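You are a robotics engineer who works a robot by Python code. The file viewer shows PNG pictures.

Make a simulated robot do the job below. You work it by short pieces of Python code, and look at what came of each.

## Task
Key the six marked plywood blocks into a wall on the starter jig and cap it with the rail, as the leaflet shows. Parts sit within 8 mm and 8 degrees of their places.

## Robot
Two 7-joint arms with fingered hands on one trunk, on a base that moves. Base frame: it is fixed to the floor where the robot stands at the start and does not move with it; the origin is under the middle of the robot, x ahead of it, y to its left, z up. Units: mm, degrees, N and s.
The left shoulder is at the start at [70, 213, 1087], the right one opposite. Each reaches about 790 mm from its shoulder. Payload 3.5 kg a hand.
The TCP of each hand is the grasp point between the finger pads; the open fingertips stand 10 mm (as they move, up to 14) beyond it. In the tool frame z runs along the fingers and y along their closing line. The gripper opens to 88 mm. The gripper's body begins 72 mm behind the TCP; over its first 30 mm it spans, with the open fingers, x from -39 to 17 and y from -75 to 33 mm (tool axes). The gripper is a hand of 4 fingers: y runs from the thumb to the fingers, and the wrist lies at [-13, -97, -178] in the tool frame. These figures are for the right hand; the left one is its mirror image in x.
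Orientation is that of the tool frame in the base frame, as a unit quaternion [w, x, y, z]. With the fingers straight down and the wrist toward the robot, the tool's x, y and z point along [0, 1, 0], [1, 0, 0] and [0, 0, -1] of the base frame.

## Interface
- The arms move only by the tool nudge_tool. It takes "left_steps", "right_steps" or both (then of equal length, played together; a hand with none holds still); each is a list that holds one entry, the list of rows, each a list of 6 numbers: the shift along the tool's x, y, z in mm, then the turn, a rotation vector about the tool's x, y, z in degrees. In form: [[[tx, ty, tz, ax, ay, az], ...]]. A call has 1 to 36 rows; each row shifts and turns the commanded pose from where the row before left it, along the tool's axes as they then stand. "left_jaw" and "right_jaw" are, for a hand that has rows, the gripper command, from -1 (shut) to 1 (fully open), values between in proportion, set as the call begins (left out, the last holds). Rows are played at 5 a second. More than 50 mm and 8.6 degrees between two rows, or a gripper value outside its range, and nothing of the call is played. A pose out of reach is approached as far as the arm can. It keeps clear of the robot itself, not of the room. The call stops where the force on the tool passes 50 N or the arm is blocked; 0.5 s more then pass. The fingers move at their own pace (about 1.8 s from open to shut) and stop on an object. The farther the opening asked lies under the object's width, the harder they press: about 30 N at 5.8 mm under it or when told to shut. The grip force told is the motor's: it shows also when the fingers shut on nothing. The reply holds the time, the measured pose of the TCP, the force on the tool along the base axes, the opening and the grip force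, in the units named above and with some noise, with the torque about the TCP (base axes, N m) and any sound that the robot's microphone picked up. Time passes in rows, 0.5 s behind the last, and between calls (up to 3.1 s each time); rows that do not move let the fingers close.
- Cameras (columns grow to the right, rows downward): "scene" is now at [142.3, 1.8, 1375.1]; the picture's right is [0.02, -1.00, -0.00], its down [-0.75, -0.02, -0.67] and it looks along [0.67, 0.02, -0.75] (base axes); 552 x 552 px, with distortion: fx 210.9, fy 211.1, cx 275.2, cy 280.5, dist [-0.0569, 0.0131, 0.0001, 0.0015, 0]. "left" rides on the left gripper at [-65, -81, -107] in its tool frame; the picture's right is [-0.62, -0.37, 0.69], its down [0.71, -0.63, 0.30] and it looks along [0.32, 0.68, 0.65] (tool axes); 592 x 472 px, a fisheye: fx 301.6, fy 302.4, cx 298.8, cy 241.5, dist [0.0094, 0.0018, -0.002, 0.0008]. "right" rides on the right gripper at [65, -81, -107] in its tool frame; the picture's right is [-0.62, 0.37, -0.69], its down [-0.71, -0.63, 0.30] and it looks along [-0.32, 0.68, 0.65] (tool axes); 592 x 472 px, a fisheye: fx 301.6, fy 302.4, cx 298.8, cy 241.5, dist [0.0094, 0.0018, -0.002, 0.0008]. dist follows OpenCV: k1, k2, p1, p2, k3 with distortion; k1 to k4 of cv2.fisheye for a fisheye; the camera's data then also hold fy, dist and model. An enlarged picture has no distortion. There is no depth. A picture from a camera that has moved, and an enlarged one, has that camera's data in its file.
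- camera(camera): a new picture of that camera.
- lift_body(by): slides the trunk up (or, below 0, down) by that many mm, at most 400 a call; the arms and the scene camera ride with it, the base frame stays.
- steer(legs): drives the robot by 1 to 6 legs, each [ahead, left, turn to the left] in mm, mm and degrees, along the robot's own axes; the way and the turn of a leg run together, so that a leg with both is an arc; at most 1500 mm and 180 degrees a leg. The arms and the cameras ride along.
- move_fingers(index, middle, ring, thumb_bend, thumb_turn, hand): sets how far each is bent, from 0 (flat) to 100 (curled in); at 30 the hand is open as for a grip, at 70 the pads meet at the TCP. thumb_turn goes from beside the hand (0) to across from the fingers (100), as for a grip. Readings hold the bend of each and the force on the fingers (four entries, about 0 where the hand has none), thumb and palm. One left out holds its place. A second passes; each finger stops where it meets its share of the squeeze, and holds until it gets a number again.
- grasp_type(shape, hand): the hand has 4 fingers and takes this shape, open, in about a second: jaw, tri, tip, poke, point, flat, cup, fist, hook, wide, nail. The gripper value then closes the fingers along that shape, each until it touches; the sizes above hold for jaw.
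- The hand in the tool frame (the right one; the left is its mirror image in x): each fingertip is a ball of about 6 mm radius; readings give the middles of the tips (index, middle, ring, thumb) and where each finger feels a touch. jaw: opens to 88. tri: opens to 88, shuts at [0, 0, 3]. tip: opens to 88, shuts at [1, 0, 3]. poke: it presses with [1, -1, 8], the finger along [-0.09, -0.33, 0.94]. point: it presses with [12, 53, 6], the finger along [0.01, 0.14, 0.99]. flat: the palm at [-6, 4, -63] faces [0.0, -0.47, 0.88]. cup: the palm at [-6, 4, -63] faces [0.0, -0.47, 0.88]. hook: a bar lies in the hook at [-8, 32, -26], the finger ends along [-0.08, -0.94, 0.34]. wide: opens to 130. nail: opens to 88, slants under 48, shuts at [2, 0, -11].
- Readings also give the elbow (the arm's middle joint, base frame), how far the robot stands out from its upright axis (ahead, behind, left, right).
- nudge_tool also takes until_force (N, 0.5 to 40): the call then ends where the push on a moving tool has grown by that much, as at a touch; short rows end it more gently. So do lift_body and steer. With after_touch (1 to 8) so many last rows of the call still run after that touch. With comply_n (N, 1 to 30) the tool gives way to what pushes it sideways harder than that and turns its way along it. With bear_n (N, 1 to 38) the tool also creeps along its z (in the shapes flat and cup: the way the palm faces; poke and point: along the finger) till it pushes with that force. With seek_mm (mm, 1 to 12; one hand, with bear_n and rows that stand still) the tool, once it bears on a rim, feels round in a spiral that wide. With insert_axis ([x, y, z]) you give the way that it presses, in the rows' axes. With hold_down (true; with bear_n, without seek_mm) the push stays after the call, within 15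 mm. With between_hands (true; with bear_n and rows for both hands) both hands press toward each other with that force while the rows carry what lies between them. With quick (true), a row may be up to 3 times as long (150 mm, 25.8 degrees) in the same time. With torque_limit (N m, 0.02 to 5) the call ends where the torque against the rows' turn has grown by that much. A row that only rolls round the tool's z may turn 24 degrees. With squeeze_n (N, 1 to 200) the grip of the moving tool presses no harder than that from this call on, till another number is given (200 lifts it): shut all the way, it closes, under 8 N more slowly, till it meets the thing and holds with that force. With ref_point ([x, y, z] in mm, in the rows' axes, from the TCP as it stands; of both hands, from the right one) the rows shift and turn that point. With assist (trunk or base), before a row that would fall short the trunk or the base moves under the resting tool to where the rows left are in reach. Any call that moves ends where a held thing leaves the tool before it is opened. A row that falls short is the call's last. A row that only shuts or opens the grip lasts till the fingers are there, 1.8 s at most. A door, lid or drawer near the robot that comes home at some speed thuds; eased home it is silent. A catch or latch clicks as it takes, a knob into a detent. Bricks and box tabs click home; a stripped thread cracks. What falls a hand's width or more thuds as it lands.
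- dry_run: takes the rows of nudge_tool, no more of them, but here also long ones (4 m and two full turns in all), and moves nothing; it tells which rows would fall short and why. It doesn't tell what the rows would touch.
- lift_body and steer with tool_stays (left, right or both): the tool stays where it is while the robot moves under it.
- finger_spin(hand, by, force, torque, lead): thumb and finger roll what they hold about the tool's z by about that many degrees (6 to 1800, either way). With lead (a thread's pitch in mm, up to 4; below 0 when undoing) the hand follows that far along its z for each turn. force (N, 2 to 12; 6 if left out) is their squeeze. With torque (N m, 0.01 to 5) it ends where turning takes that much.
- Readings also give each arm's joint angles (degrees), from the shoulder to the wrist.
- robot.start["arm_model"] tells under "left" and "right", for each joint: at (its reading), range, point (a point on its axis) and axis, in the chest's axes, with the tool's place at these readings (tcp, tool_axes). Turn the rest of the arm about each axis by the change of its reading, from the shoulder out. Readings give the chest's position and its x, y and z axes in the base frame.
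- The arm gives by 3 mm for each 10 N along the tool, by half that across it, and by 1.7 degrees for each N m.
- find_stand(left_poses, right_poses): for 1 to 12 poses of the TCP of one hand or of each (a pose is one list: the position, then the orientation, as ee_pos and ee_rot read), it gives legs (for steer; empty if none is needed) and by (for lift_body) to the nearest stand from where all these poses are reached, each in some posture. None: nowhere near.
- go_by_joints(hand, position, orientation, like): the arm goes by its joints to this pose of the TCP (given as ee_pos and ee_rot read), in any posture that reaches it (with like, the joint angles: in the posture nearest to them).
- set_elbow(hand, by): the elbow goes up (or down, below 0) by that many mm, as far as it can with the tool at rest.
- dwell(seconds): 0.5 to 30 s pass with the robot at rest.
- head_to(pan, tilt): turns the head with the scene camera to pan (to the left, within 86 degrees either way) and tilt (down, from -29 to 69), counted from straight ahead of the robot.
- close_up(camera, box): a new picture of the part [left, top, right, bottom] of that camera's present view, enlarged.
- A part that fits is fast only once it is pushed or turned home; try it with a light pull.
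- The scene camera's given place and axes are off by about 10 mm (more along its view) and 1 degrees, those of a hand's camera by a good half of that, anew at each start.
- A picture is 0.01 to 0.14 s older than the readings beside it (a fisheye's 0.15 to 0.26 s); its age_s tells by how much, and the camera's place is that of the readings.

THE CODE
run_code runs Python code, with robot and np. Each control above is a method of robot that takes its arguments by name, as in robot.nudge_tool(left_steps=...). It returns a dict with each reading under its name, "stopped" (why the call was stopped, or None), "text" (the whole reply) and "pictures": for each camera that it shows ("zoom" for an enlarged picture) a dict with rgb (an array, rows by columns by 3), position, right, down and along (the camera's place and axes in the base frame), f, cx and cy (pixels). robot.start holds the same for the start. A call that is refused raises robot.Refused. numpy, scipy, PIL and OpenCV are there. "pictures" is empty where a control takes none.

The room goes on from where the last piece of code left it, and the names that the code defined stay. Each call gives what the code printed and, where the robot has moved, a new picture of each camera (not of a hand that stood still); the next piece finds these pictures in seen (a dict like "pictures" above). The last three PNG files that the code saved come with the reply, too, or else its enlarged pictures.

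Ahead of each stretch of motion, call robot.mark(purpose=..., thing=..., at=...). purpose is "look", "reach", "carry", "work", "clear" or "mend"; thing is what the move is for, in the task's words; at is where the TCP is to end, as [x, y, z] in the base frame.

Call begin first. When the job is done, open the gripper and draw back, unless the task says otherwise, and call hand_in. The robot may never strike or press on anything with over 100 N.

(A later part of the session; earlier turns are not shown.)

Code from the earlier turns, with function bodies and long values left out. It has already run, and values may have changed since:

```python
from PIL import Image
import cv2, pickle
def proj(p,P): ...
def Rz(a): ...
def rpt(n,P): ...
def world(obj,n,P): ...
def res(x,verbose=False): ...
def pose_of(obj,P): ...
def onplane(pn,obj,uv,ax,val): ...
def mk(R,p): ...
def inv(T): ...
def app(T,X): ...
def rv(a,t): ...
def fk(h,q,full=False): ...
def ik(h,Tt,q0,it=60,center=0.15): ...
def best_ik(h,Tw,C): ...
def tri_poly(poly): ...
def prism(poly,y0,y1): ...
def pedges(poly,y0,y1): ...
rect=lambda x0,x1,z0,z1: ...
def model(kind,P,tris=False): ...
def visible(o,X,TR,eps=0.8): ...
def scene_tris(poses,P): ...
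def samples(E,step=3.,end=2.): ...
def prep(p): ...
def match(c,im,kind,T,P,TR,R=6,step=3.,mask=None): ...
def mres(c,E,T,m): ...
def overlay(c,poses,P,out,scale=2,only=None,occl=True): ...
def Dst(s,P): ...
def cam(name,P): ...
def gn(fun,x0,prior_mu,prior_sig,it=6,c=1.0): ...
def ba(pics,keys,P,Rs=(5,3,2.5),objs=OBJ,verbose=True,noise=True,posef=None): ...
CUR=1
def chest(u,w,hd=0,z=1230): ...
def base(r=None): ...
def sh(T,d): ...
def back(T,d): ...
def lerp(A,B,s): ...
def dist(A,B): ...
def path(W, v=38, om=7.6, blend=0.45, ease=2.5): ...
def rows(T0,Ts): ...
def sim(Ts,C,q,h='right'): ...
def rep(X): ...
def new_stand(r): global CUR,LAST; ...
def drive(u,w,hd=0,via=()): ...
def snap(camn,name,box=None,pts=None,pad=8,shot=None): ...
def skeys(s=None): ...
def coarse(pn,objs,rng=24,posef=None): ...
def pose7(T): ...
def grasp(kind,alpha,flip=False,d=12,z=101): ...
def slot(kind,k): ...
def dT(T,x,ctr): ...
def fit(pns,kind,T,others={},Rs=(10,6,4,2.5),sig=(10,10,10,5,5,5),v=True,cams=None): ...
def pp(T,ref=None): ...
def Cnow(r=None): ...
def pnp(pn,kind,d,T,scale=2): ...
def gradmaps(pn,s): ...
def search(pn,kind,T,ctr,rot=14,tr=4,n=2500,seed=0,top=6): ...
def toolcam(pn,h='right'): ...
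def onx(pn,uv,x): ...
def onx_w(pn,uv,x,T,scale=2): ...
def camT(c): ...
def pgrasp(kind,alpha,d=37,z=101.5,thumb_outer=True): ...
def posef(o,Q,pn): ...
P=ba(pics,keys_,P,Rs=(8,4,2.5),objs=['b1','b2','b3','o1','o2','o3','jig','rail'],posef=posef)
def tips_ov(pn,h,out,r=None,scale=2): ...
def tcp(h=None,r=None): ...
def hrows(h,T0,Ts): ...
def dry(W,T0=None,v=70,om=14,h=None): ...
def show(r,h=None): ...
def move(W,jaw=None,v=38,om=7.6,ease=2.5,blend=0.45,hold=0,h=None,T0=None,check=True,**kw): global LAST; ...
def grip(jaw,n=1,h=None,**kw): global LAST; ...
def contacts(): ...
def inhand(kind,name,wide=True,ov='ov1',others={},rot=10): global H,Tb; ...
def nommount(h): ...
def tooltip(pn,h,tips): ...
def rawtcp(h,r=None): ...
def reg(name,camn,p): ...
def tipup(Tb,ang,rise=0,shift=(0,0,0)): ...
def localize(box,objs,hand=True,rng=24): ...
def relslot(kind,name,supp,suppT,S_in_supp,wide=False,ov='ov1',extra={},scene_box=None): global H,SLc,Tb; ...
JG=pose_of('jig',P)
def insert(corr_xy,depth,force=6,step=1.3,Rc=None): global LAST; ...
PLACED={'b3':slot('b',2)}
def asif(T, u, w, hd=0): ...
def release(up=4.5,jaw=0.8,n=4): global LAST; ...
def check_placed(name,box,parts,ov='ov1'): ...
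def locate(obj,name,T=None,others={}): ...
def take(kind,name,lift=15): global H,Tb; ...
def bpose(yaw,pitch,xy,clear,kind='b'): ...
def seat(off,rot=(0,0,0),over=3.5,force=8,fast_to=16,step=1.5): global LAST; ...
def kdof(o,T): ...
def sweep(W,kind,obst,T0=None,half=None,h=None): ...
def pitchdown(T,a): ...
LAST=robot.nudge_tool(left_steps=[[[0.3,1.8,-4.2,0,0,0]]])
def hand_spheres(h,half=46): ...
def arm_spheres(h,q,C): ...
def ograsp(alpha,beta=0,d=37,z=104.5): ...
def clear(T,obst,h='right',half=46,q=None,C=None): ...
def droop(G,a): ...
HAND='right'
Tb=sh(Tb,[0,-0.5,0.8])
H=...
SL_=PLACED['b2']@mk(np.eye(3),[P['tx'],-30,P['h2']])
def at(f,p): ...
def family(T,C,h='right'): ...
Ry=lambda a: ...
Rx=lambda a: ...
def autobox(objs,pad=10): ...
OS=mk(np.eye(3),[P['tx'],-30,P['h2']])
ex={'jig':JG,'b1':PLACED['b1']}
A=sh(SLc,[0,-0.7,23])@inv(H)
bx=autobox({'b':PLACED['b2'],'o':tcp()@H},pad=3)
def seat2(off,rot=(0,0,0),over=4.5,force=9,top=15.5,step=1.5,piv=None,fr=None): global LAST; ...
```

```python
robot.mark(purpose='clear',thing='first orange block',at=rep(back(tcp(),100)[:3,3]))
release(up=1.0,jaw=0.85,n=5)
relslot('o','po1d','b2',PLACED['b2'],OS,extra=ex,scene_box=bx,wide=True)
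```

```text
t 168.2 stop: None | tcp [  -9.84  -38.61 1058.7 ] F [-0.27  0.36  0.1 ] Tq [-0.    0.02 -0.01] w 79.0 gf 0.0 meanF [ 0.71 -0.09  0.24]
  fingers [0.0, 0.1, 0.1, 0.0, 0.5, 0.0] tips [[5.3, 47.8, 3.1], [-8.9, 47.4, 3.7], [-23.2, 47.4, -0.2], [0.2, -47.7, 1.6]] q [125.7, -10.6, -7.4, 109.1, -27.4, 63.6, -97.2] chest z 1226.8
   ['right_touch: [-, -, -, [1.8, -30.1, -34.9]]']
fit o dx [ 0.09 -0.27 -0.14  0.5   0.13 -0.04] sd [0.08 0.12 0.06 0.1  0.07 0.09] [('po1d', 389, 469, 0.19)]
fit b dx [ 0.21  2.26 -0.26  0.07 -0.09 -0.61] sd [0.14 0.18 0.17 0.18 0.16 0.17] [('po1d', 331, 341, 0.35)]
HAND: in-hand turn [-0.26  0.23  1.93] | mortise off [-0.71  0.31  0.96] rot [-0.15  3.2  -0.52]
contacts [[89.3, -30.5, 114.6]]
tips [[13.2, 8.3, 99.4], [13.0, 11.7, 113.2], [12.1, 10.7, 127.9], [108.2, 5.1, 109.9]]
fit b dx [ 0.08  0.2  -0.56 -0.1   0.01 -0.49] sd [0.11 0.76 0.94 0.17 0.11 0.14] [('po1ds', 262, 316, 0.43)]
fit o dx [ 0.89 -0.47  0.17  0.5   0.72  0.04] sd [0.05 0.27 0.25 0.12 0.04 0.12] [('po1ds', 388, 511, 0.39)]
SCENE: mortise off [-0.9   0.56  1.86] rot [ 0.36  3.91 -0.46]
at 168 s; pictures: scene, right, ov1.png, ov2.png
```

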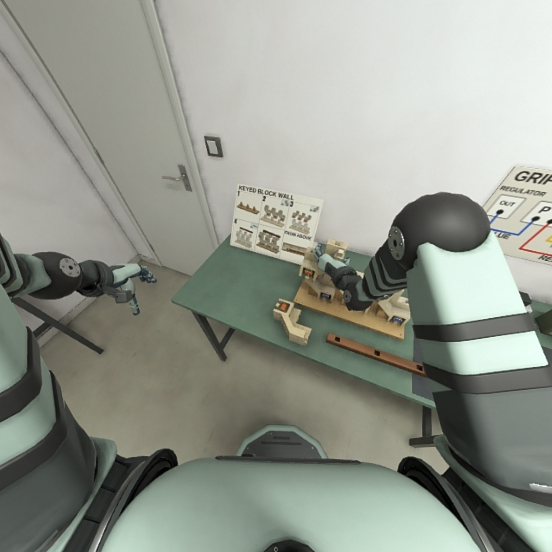

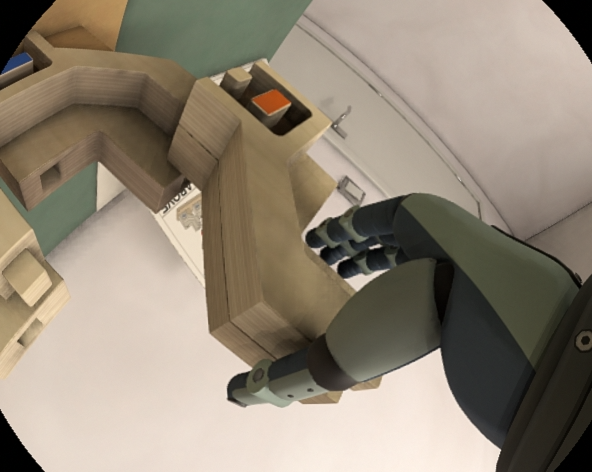

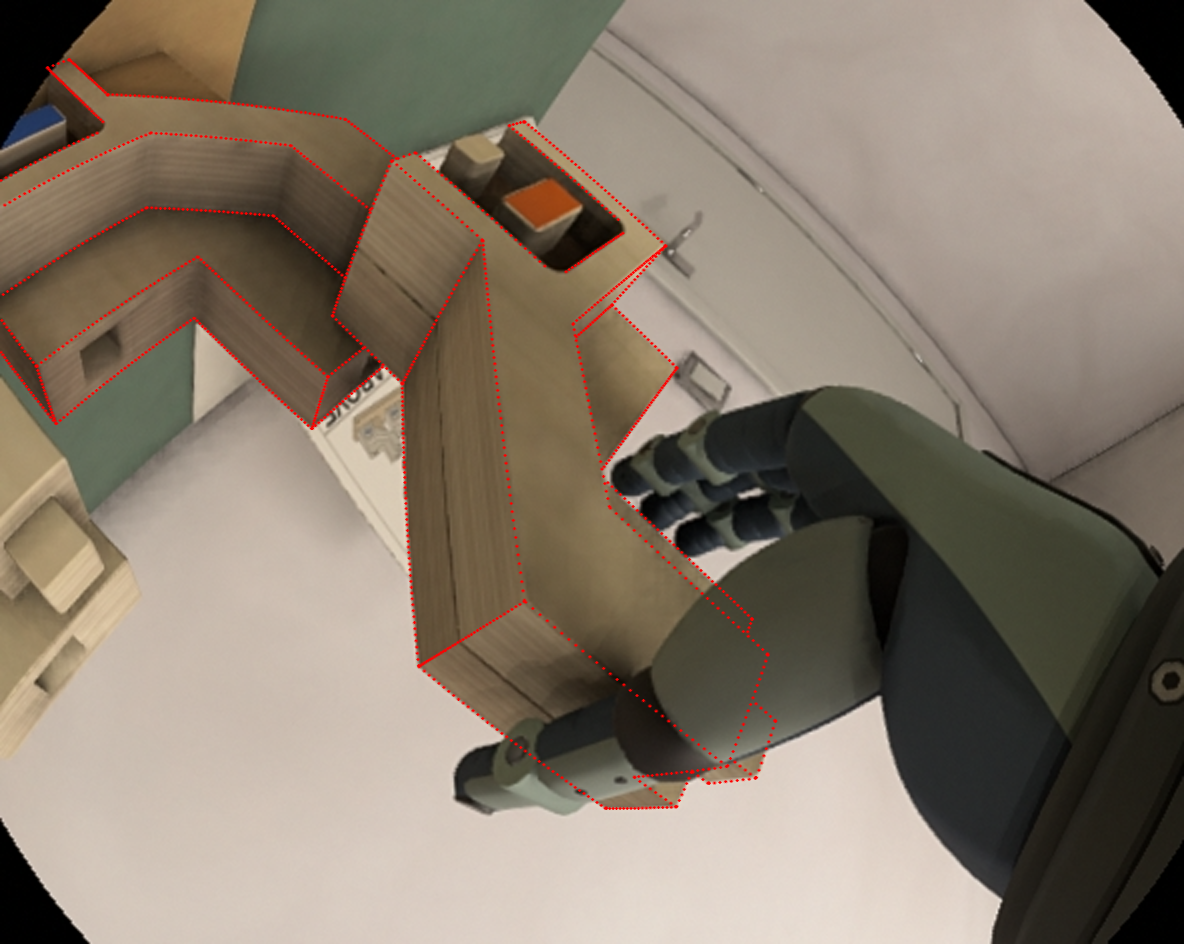

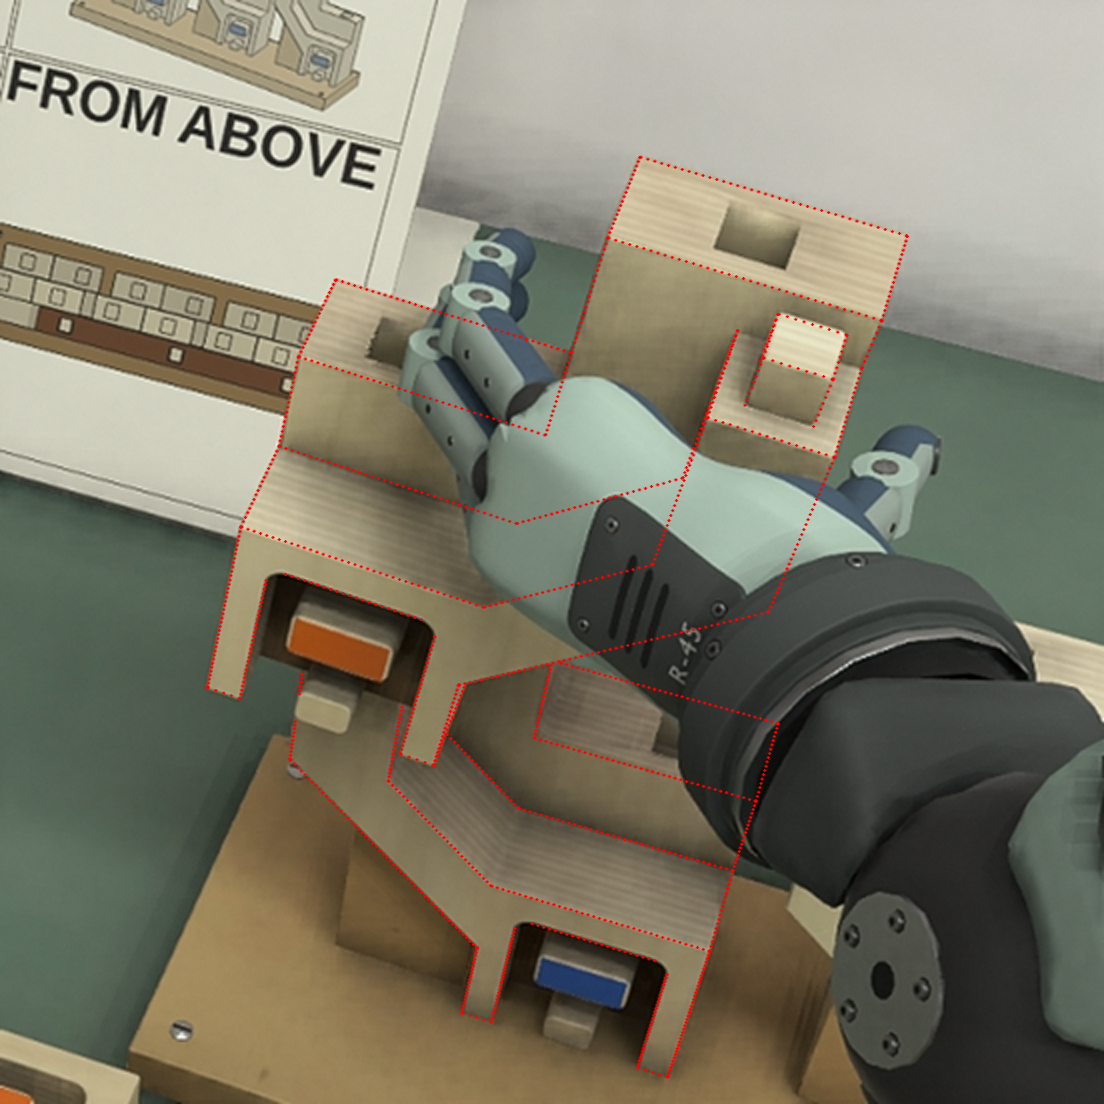

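```python
robot.mark(purpose='mend',thing='first orange block leans in its play; reseat it upright',at=rep(tcp()[:3,3]))
grip(-1,n=4)
relslot('o','po1e','b2',PLACED['b2'],OS,extra=ex,scene_box=bx,wide=True)
```

```text
t 170.3 stop: None | tcp [  -9.42  -37.11 1057.6 ] F [ 0.56 -0.81  0.1 ] Tq [ 0.02 -0.03  0.16] w 54.8 gf 29.9 meanF [ 0.62 -0.09  0.16]
  fingers [16.9, 9.6, 4.5, 0.0, 31.2, 0.0] tips [[4.6, 31.5, 2.7], [-9.1, 31.2, 2.6], [-23.6, 30.6, -0.8], [0.7, -34.6, 3.1]] q [125.5, -10.8, -8.0, 108.9, -28.1, 63.6, -97.3] chest z 1226.8
   ['right_touch: [[3.8, 28.9, 3.2], [-8.6, 27.2, 3.0], [-23.0, 27.3, -0.2], [1.2, -31.4, 2.9]]']
fit o dx [-0.08 -0.15 -0.08  0.18 -0.03 -0.05] sd [0.08 0.11 0.05 0.09 0.06 0.08] [('po1e', 394, 464, 0.2)]
fit b dx [ 0.35  4.15 -0.75 -0.17  0.32 -1.6 ] sd [0.15 0.18 0.17 0.18 0.16 0.18] [('po1e', 333, 341, 0.43)]
HAND: in-hand turn [2.04 0.11 1.3 ] | mortise off [-1.11  0.73  0.93] rot [ 0.02  3.67 -1.69]
contacts [[31.3, 7.6, 101.5], [32.1, 9.9, 113.8], [31.0, 9.6, 128.5], [91.2, 8.5, 108.3]]
tips [[28.7, 6.9, 100.6], [28.1, 9.6, 114.1], [27.6, 9.1, 128.9], [94.4, 8.8, 109.0]]
fit b dx [-0.29  1.59 -1.57 -0.05  0.59 -0.76] sd [0.11 0.83 1.03 0.18 0.11 0.16] [('po1es', 263, 309, 0.53)]
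fit o dx [-0.72  0.72  0.45  0.13 -0.03 -0.31] sd [0.05 0.28 0.25 0.12 0.04 0.12] [('po1es', 365, 488, 0.38)]
SCENE: mortise off [-1.66  1.89  1.4 ] rot [ 0.17  3.64 -1.99]
at 170 s; pictures: scene, right, ov1.png, ov2.png
```

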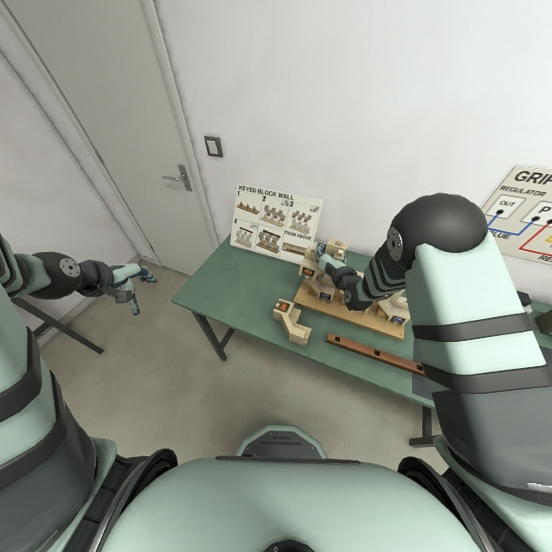

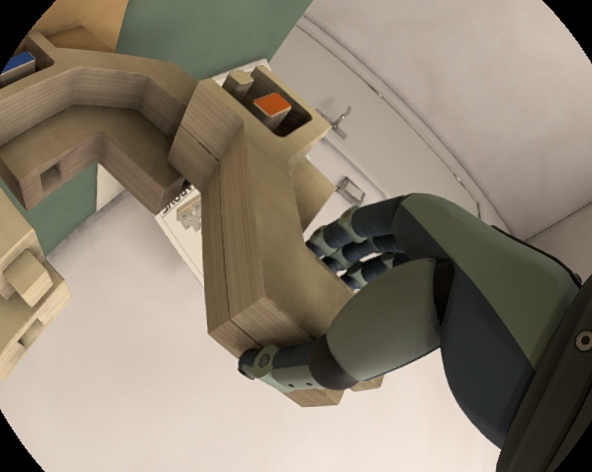

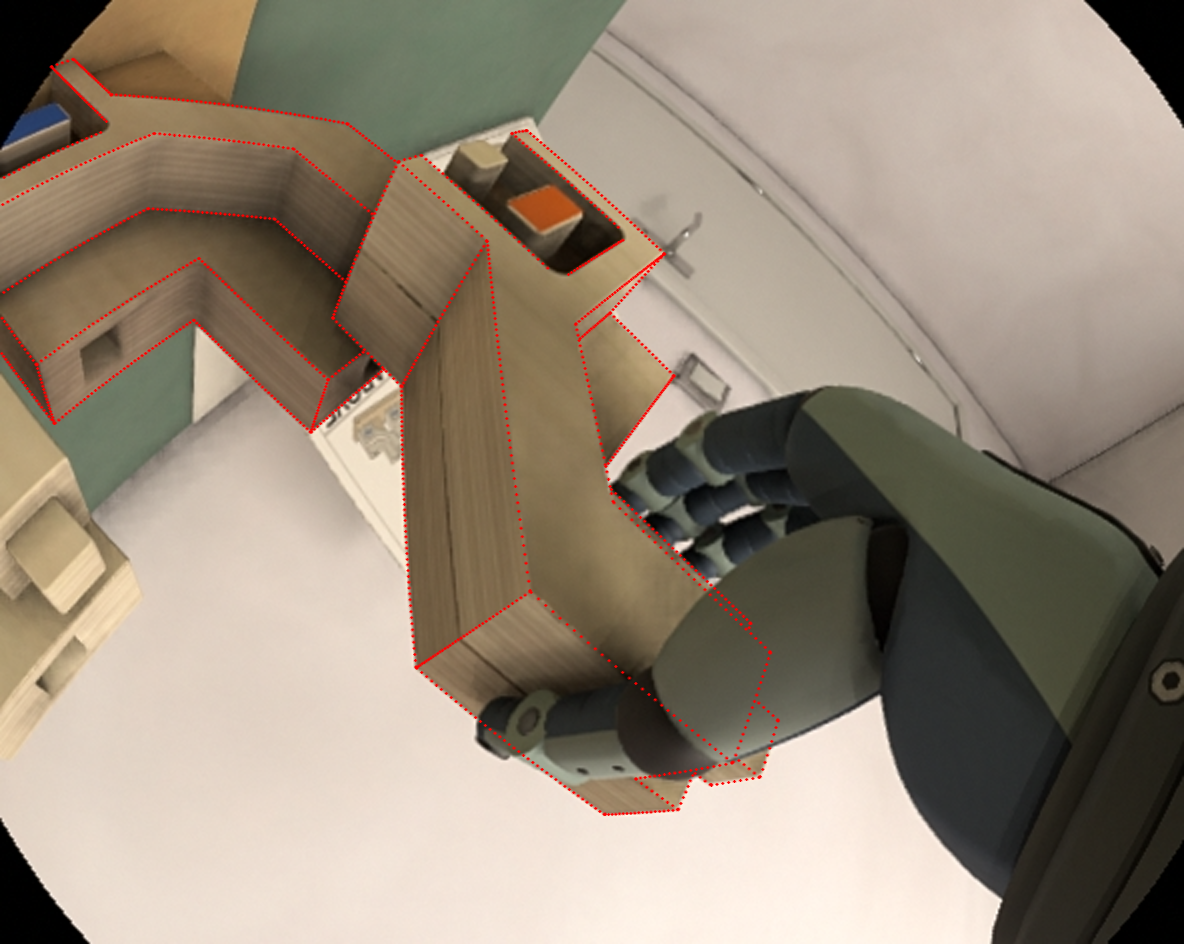

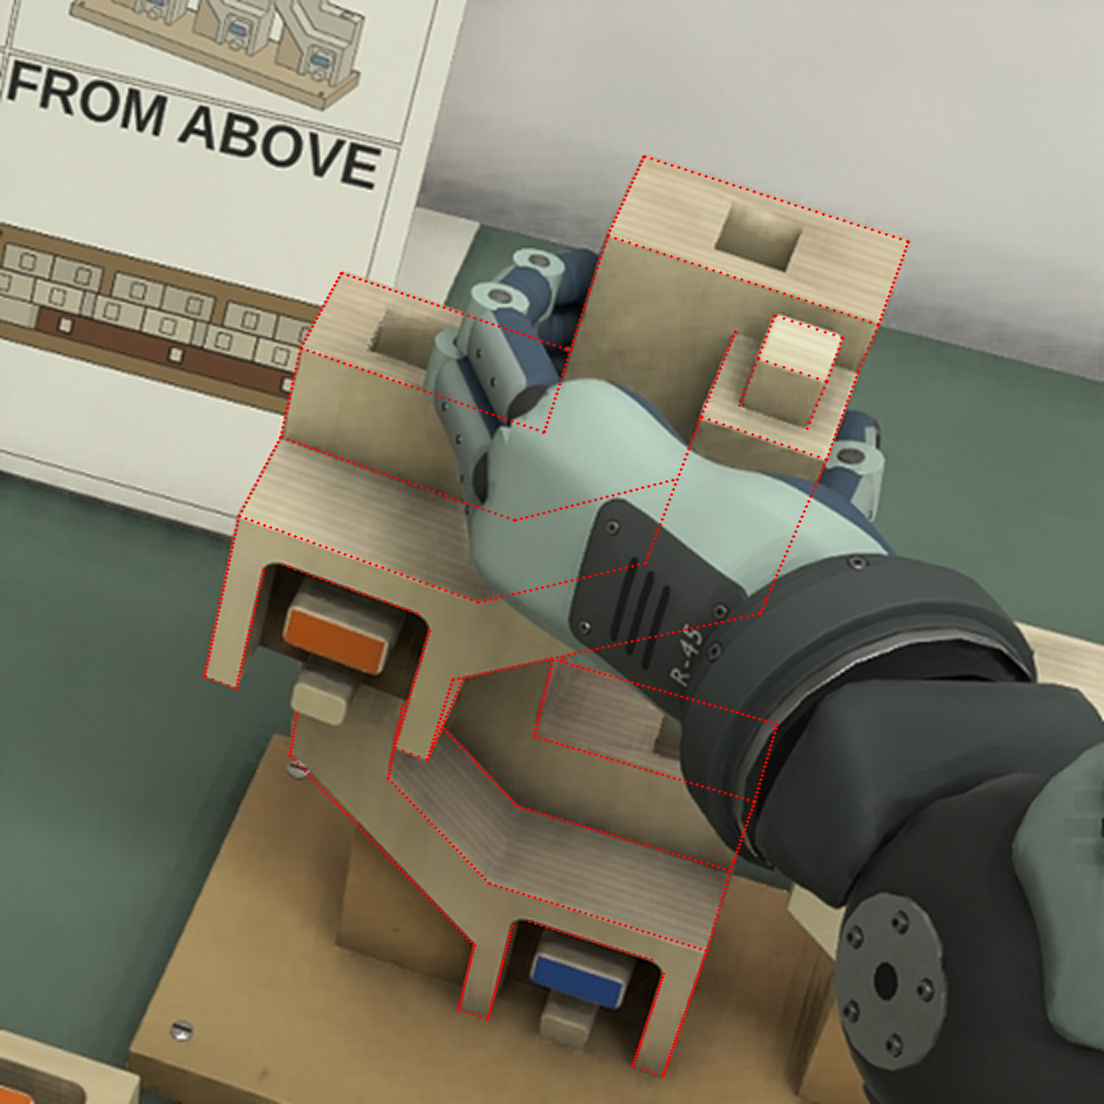

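```python
T0=tcp(); piv=app(Tb,[0,15,0])
Ts=[sh(dT(T0,np.r_[0,0,0,np.array([0,-3.7,1.5])*f],piv),np.array([1.2,-0.9,0.7])*f) for f in (0.25,0.55,0.85,1)]
LAST=robot.nudge_tool(right_steps=[hrows('right',T0,Ts)+[[0.]*6]*2]); show(LAST)
PLACED['b2']=mk(Rz(0.7),slot('b',0)[:3,3]+[0.2,0,0.3])
relslot('o','po1f','b2',PLACED['b2'],OS,extra=ex,scene_box=bx)
```

```text
t 172.1 stop: None | tcp [ -15.58  -39.5  1062.9 ] F [-1.18 -0.22 -2.8 ] Tq [-0.01 -0.01  0.01] w 52.6 gf 30.3 meanF [-0.58  0.32 -3.45]
  fingers [16.9, 9.7, 5.4, 0.0, 31.5, 0.1] tips [[4.6, 31.5, 2.7], [-9.3, 31.4, 3.0], [-23.1, 29.9, -0.1], [0.7, -34.6, 3.1]] q [127.6, -9.2, -5.9, 109.0, -27.0, 59.3, -101.4] chest z 1227.0
   ['right_touch: [[4.7, 29.3, 2.8], [-8.8, 27.9, 3.7], [-23.3, 27.5, 0.5], [0.6, -32.2, 3.2]]']
fit o dx [ 0.64 -0.02  0.17 -0.24  0.4  -0.74] sd [0.09 0.11 0.05 0.09 0.06 0.08] [('po1f', 389, 469, 0.24)]
fit b dx [ 0.09  0.8  -0.28 -0.08 -0.03 -0.47] sd [0.14 0.17 0.17 0.18 0.16 0.17] [('po1f', 336, 345, 0.36)]
HAND: in-hand turn [0.62 0.28 0.54] | mortise off [ 0.13 -0.45  2.91] rot [-0.34  0.87 -1.04]
contacts [[30.1, 6.9, 100.5], [30.4, 10.4, 113.6], [29.6, 10.1, 128.4], [91.0, 9.5, 109.2]]
tips [[27.9, 6.8, 100.4], [26.8, 9.8, 114.0], [27.2, 9.4, 128.2], [93.4, 9.4, 109.3]]
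fit b dx [ 0.53 -0.49  0.29 -0.02  0.08 -0.39] sd [0.1  0.71 0.88 0.17 0.1  0.14] [('po1fs', 275, 317, 0.38)]
fit o dx [-0.26  0.75  0.09  0.25 -0.08  0.55] sd [0.05 0.26 0.24 0.11 0.04 0.1 ] [('po1fs', 395, 541, 0.4)]
SCENE: mortise off [-0.21  0.3   3.03] rot [-0.09  0.8  -0.49]
at 172 s; pictures: scene, right, ov1.png, ov2.png
```

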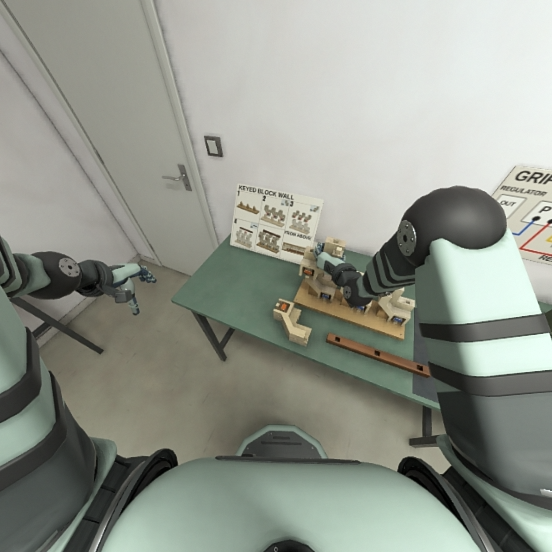

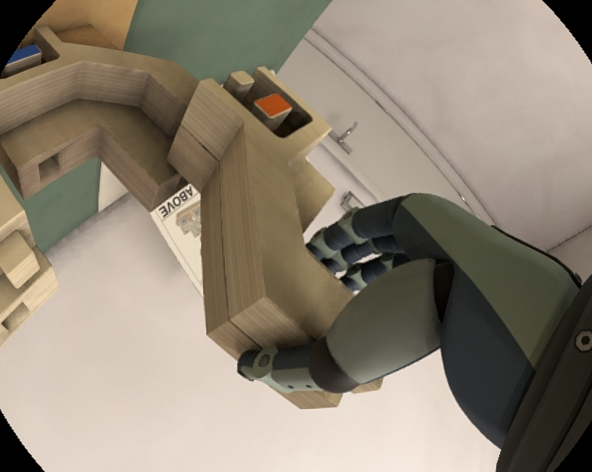

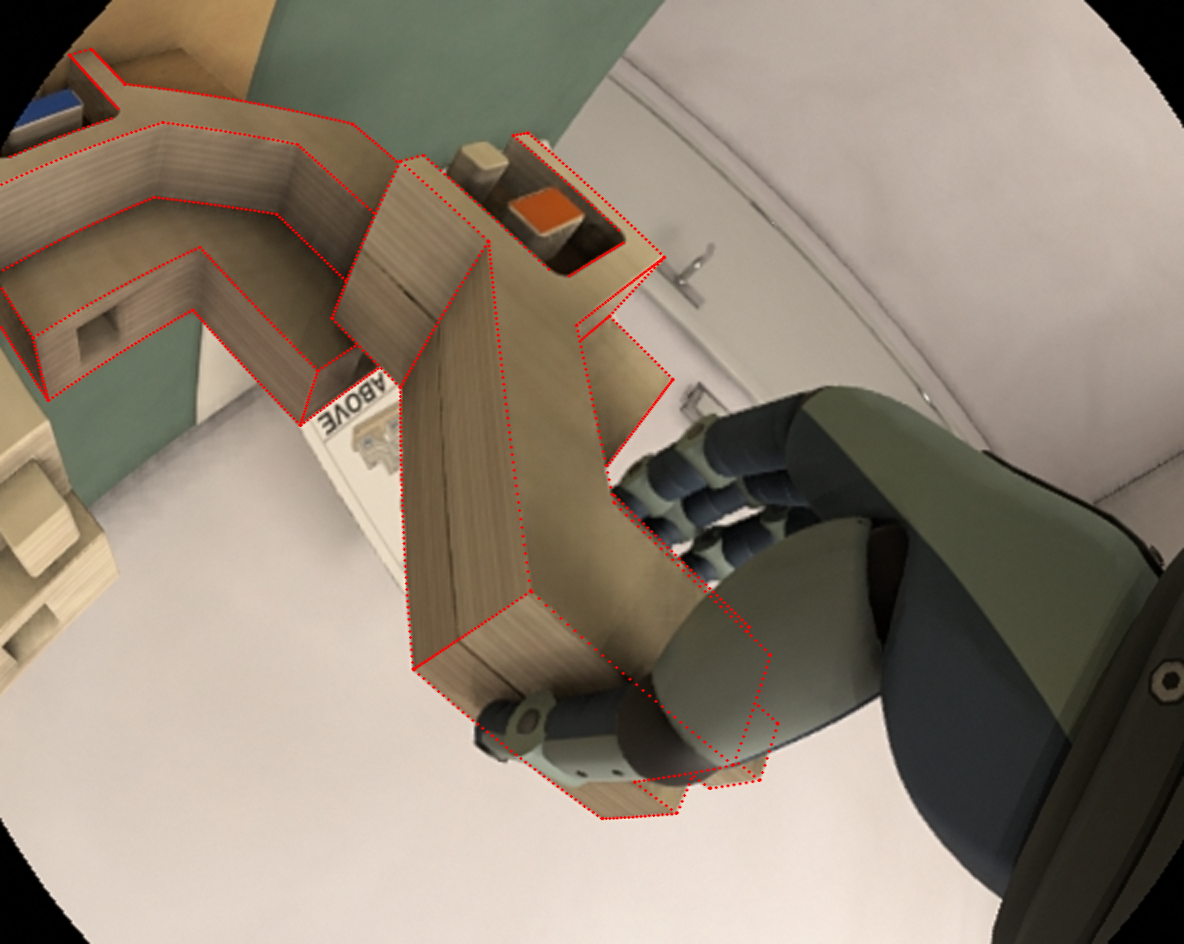

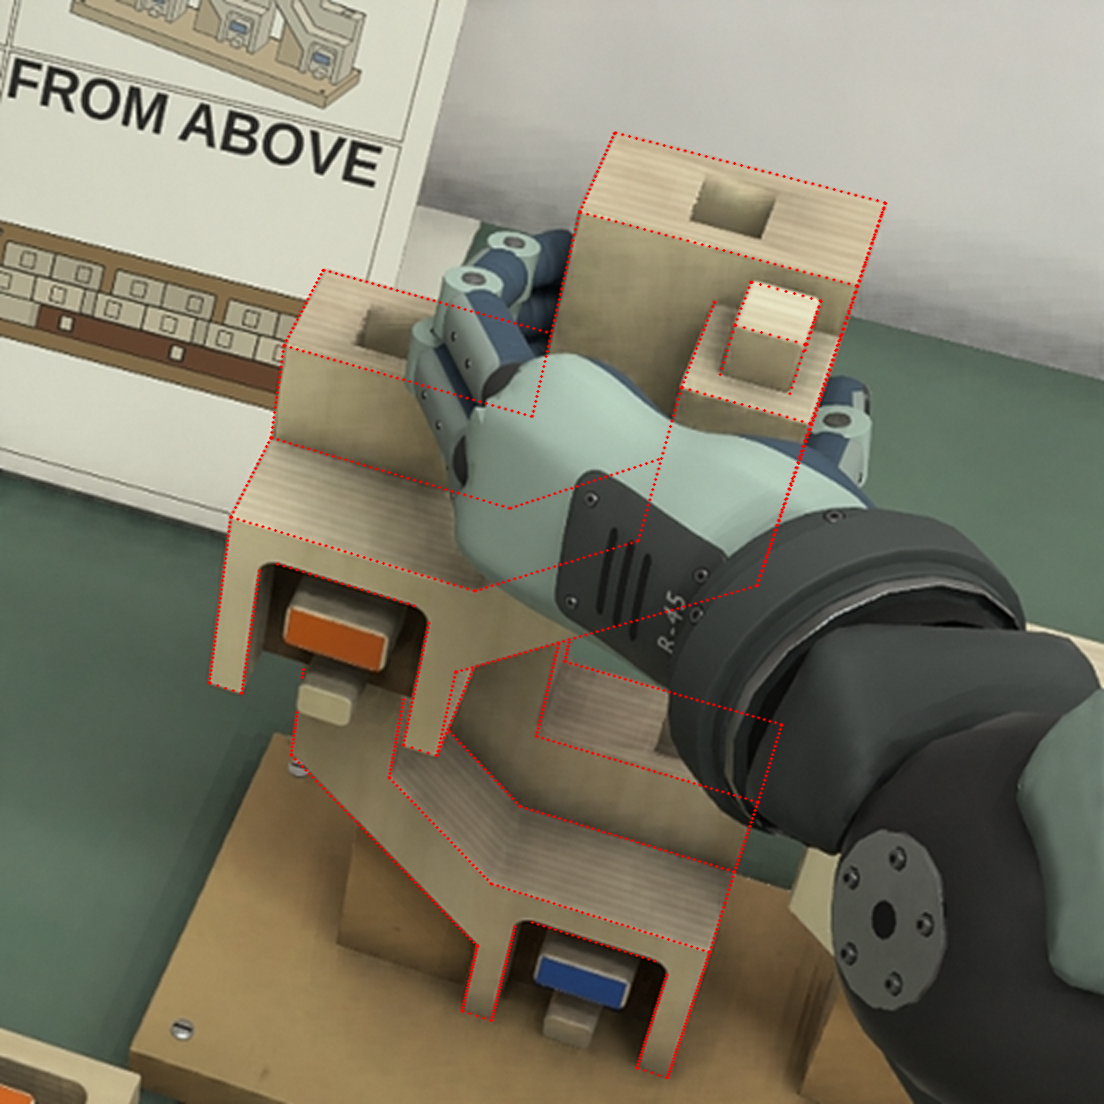

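```python
T0=tcp(); piv=app(Tb,[0,15,0]); Ts=[]
for i,z in enumerate(np.arange(0.5,4.6,0.5)):
    f=min(1,(i+1)/3); Ts.append(sh(dT(T0,np.r_[0,0,0,np.array([0,-1.1,0.5])*f],piv),[0.2*f,0,-z]))
LAST=robot.nudge_tool(right_steps=[hrows('right',T0,Ts)+[[0.]*6]*2],until_force=2.0); show(LAST)
relslot('o','po1g','b2',PLACED['b2'],OS,extra=ex,scene_box=bx)
```

```text
t 174.4 stop: stopped in row 9 (right hand): the force on the tool changed by as much as was asked; the commanded pose now lies on the row's line, as far along as the tool got | tcp [ -17.99  -37.01 1061.3 ] F [-1.3  -0.65  0.1 ] Tq [0.01 0.16 0.06] w 52.6 gf 29.6 meanF 
  fingers [17.4, 9.7, 5.8, 0.1, 32.2, 0.0] tips [[6.3, 33.1, 2.8], [-9.3, 31.4, 3.0], [-23.1, 29.9, -0.1], [0.7, -34.6, 3.1]] q [127.3, -9.5, -6.1, 108.2, -26.9, 58.4, -101.3] chest z 1226.9
   ['right_touch: [[6.0, 29.1, 2.6], [-9.2, 27.7, 2.5], [-23.2, 27.0, 0.4], [-0.4, -32.3, 2.8]]', "stopped in row 9 (right hand): the force on the tool changed by as much as was asked; the commanded pose now lies on the row's line, as far along as the tool got"]
fit o dx [ 0.22 -0.11 -0.16 -0.32 -0.54  0.29] sd [0.09 0.11 0.05 0.1  0.07 0.09] [('po1g', 380, 464, 0.21)]
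fit b dx [-0.28  1.96 -0.27  0.05 -0.28 -0.46] sd [0.13 0.16 0.16 0.17 0.16 0.16] [('po1g', 335, 342, 0.37)]
HAND: in-hand turn [-0.2   0.31 -0.59] | mortise off [ 0.19 -0.13  0.31] rot [-0.75  0.04 -0.37]
contacts [[30.3, 6.6, 99.6], [30.6, 9.3, 114.6], [30.4, 9.9, 128.7], [91.1, 9.0, 110.0]]
tips [[26.3, 6.6, 99.0], [26.9, 9.8, 114.3], [27.5, 9.4, 128.5], [93.5, 9.2, 109.0]]
fit b dx [ 0.18 -0.48  0.38 -0.   -0.08 -0.27] sd [0.1  0.73 0.9  0.17 0.1  0.14] [('po1gs', 274, 318, 0.44)]
fit o dx [-0.58  0.38  0.04  0.5  -0.12  0.34] sd [0.05 0.27 0.25 0.11 0.04 0.11] [('po1gs', 393, 541, 0.46)]
SCENE: mortise off [-0.31  0.79  0.45] rot [-0.25 -0.08 -0.04]
at 174 s; pictures: scene, ov1.png, ov2.png
```

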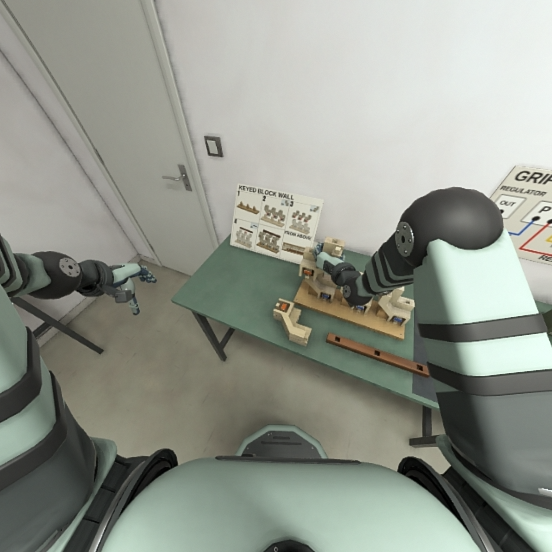

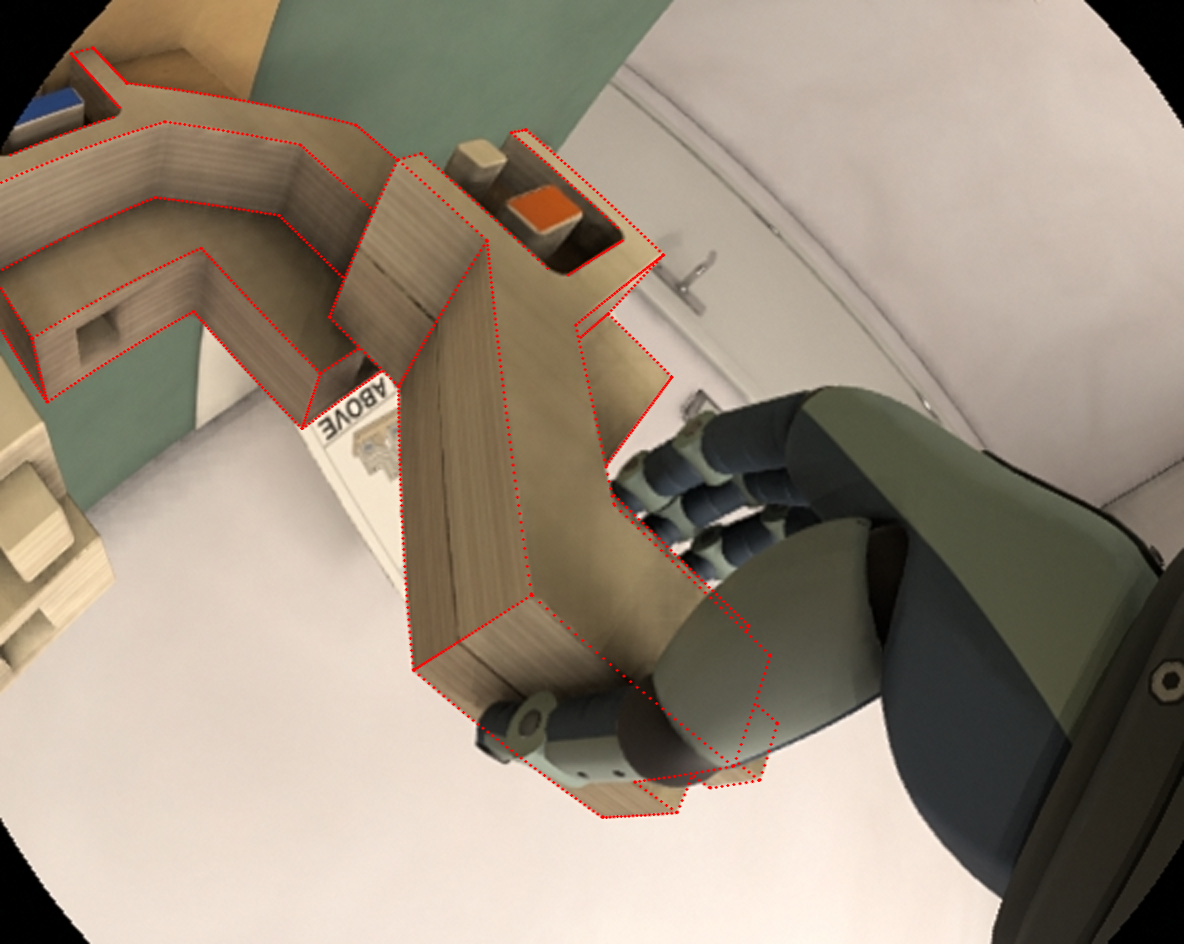

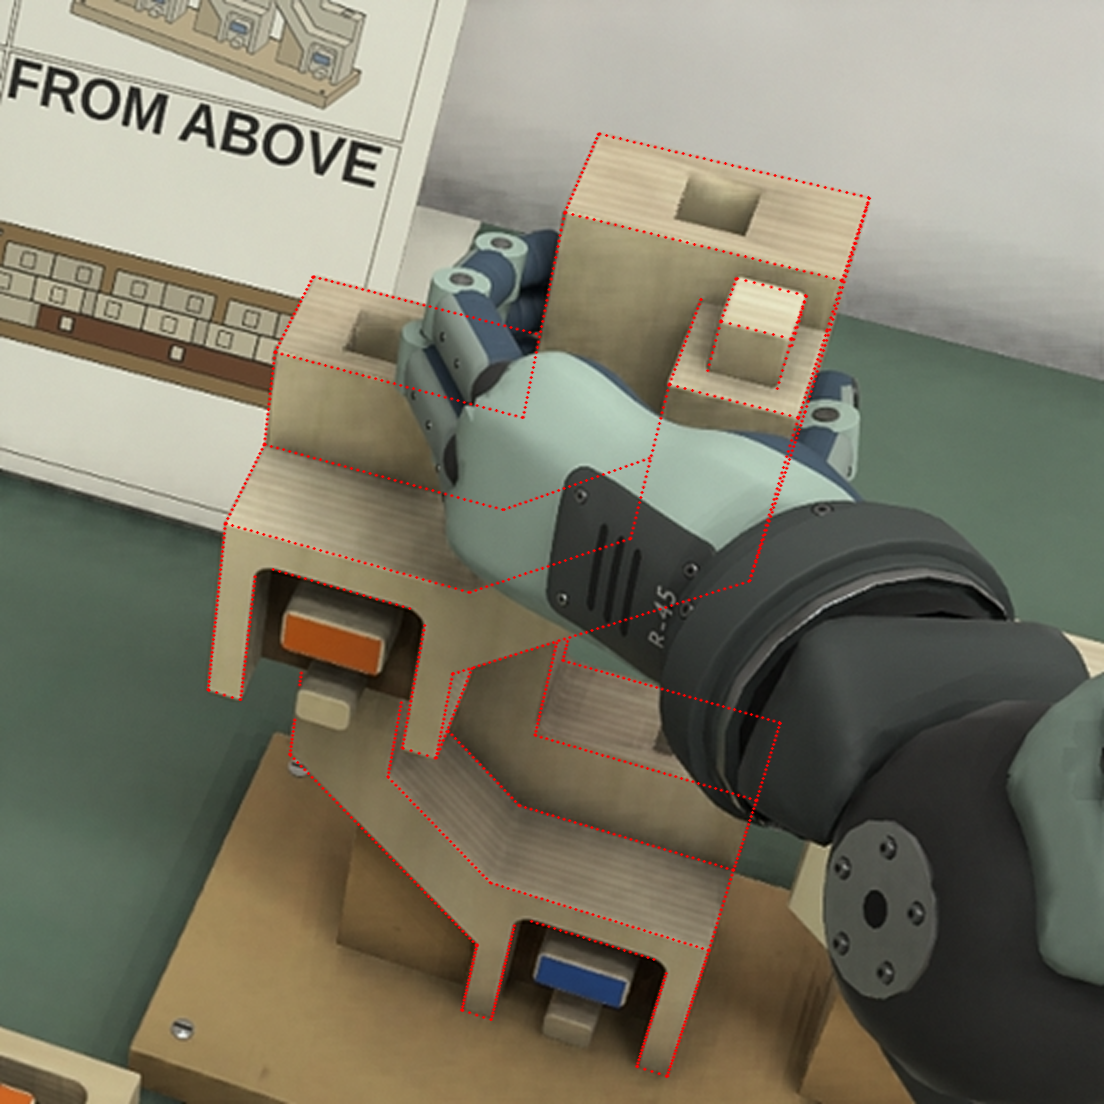

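```python
robot.mark(purpose='clear',thing='first orange block',at=rep(back(tcp(),100)[:3,3]))
T0=tcp(); Ts=[T0,T0,T0]+[sh(back(T0,b),[x,0,0]) for x,b in ((1.5,1),(3.5,3),(5.5,6),(7,10))]
LAST=robot.nudge_tool(right_steps=[hrows('right',T0,Ts)+[[0.]*6]*2],right_jaw=0.9); show(LAST)
H=inv(tcp())@Tb
relslot('o','po1h','b2',PLACED['b2'],OS,extra=ex,scene_box=bx,wide=True)
```

```text
t 177.7 stop: None | tcp [ -10.88  -46.55 1061.8 ] F [ 0.12  0.43 -0.1 ] Tq [-0.01 -0.03  0.01] w 80.6 gf 0.1 meanF [-0.03 -0.11  0.19]
  fingers [0.0, 0.0, 0.0, 0.0, 0.0, 0.0] tips [[5.1, 46.2, 3.2], [-8.7, 47.3, 4.4], [-23.7, 47.4, 1.6], [-0.4, -47.7, 1.8]] q [128.2, -10.5, -7.4, 111.1, -29.2, 60.1, -102.6] chest z 1226.9
fit o dx [ 1.7  -1.29  0.32  0.42  0.15 -0.41] sd [0.11 0.14 0.05 0.1  0.06 0.09] [('po1h', 390, 479, 0.16)]
fit b dx [-0.45  0.74 -1.72  0.06 -0.25 -0.64] sd [0.14 0.19 0.19 0.18 0.17 0.17] [('po1h', 355, 366, 0.39)]
HAND: in-hand turn [-0.74 -0.66  4.24] | mortise off [-0.67  0.15  1.37] rot [-0.15  4.32 -0.24]
tips [[13.9, -0.5, 101.0], [10.7, 3.3, 113.9], [8.3, 3.5, 129.0], [105.8, 0.8, 120.8]]
fit b dx [ 0.04  0.06 -0.33  0.01 -0.12 -0.3 ] sd [0.11 0.81 1.01 0.17 0.11 0.15] [('po1hs', 251, 307, 0.33)]
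fit o dx [-0.49  0.17  0.27  0.32 -0.11 -0.04] sd [0.05 0.28 0.25 0.12 0.04 0.12] [('po1hs', 389, 512, 0.36)]
SCENE: mortise off [-0.98  0.83  1.68] rot [ 0.17  4.2  -0.27]
at 178 s; pictures: scene, right, ov1.png, ov2.png
```

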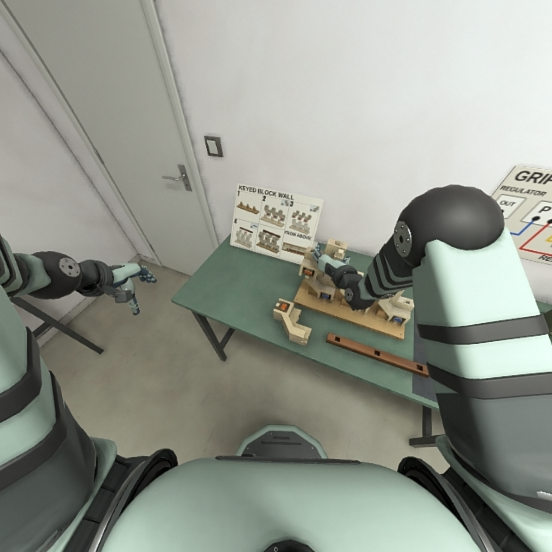

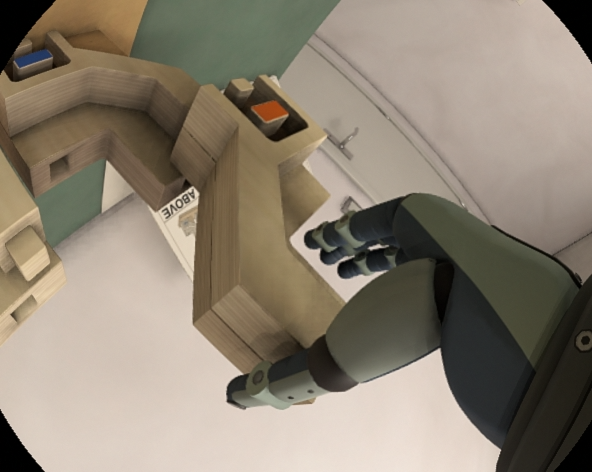

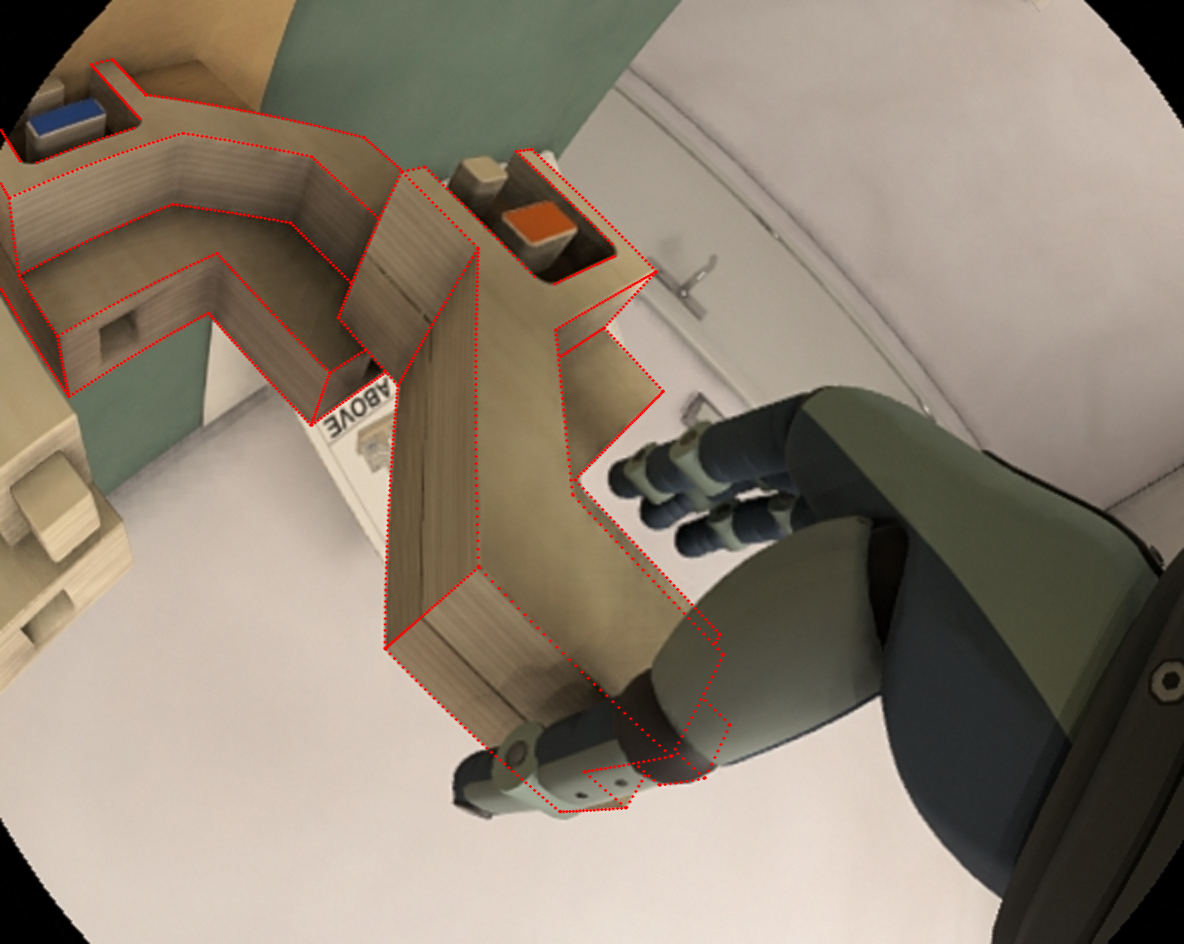

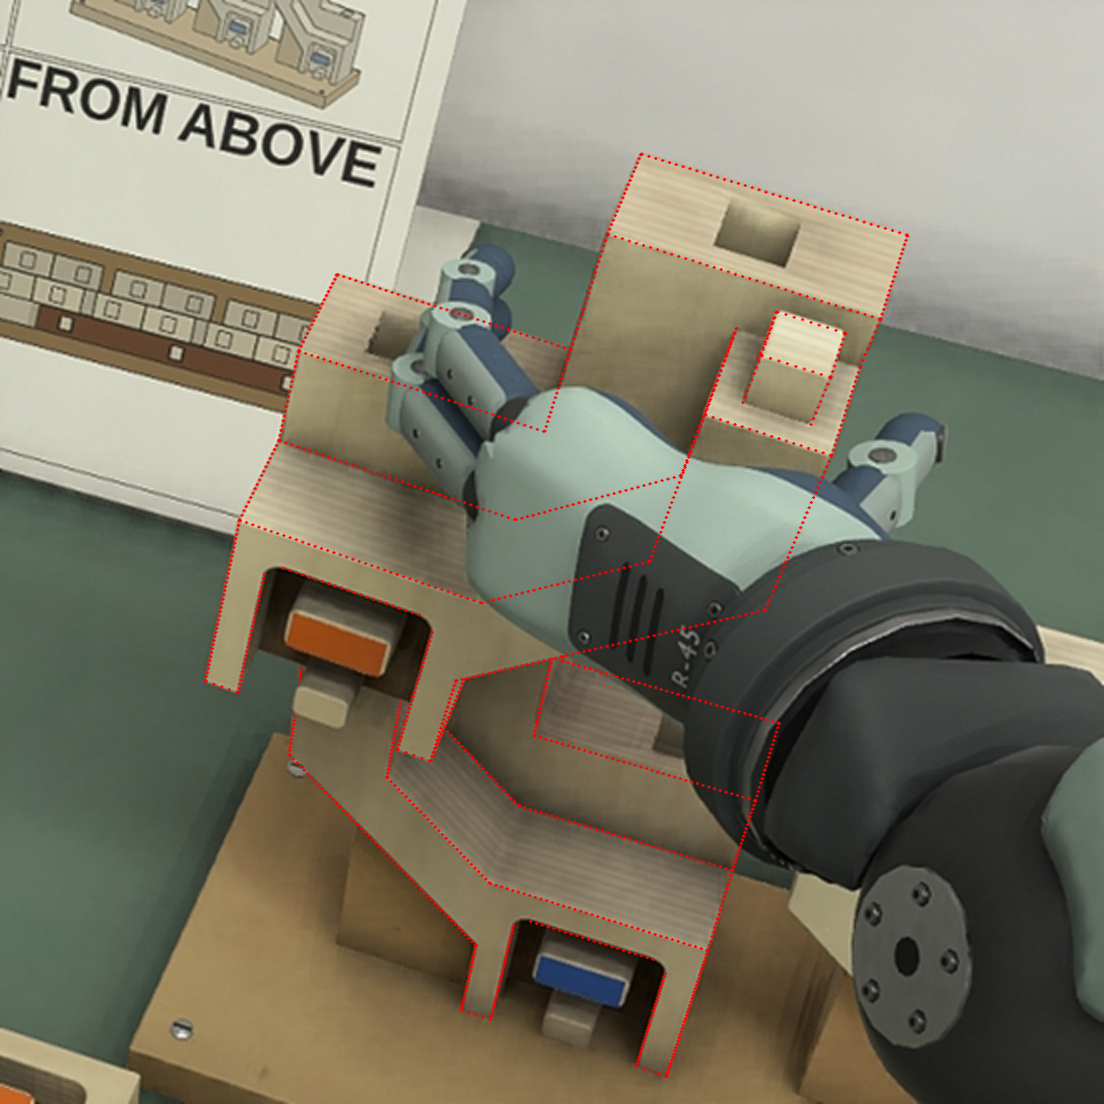

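```python
To_0=JG@inv(JG)@Tb
snap('scene','lf1',[228,180,328,270]); Image.fromarray(cv2.resize(cam('lf1',P)['rgb'],None,fx=2,fy=2,interpolation=cv2.INTER_CUBIC)).save('ov1.png')
snap('left','lf2',[335,15,425,100]); Image.fromarray(cv2.resize(cam('lf2',P)['rgb'],None,fx=2,fy=2,interpolation=cv2.INTER_CUBIC)).save('ov2.png')
snap('scene','lf3',[256,226,306,268]); Image.fromarray(cv2.resize(cam('lf3',P)['rgb'],None,fx=2,fy=2,interpolation=cv2.INTER_CUBIC)).save('ov3.png')
```

```text
at 178 s; pictures: ov1.png, ov2.png, ov3.png
```

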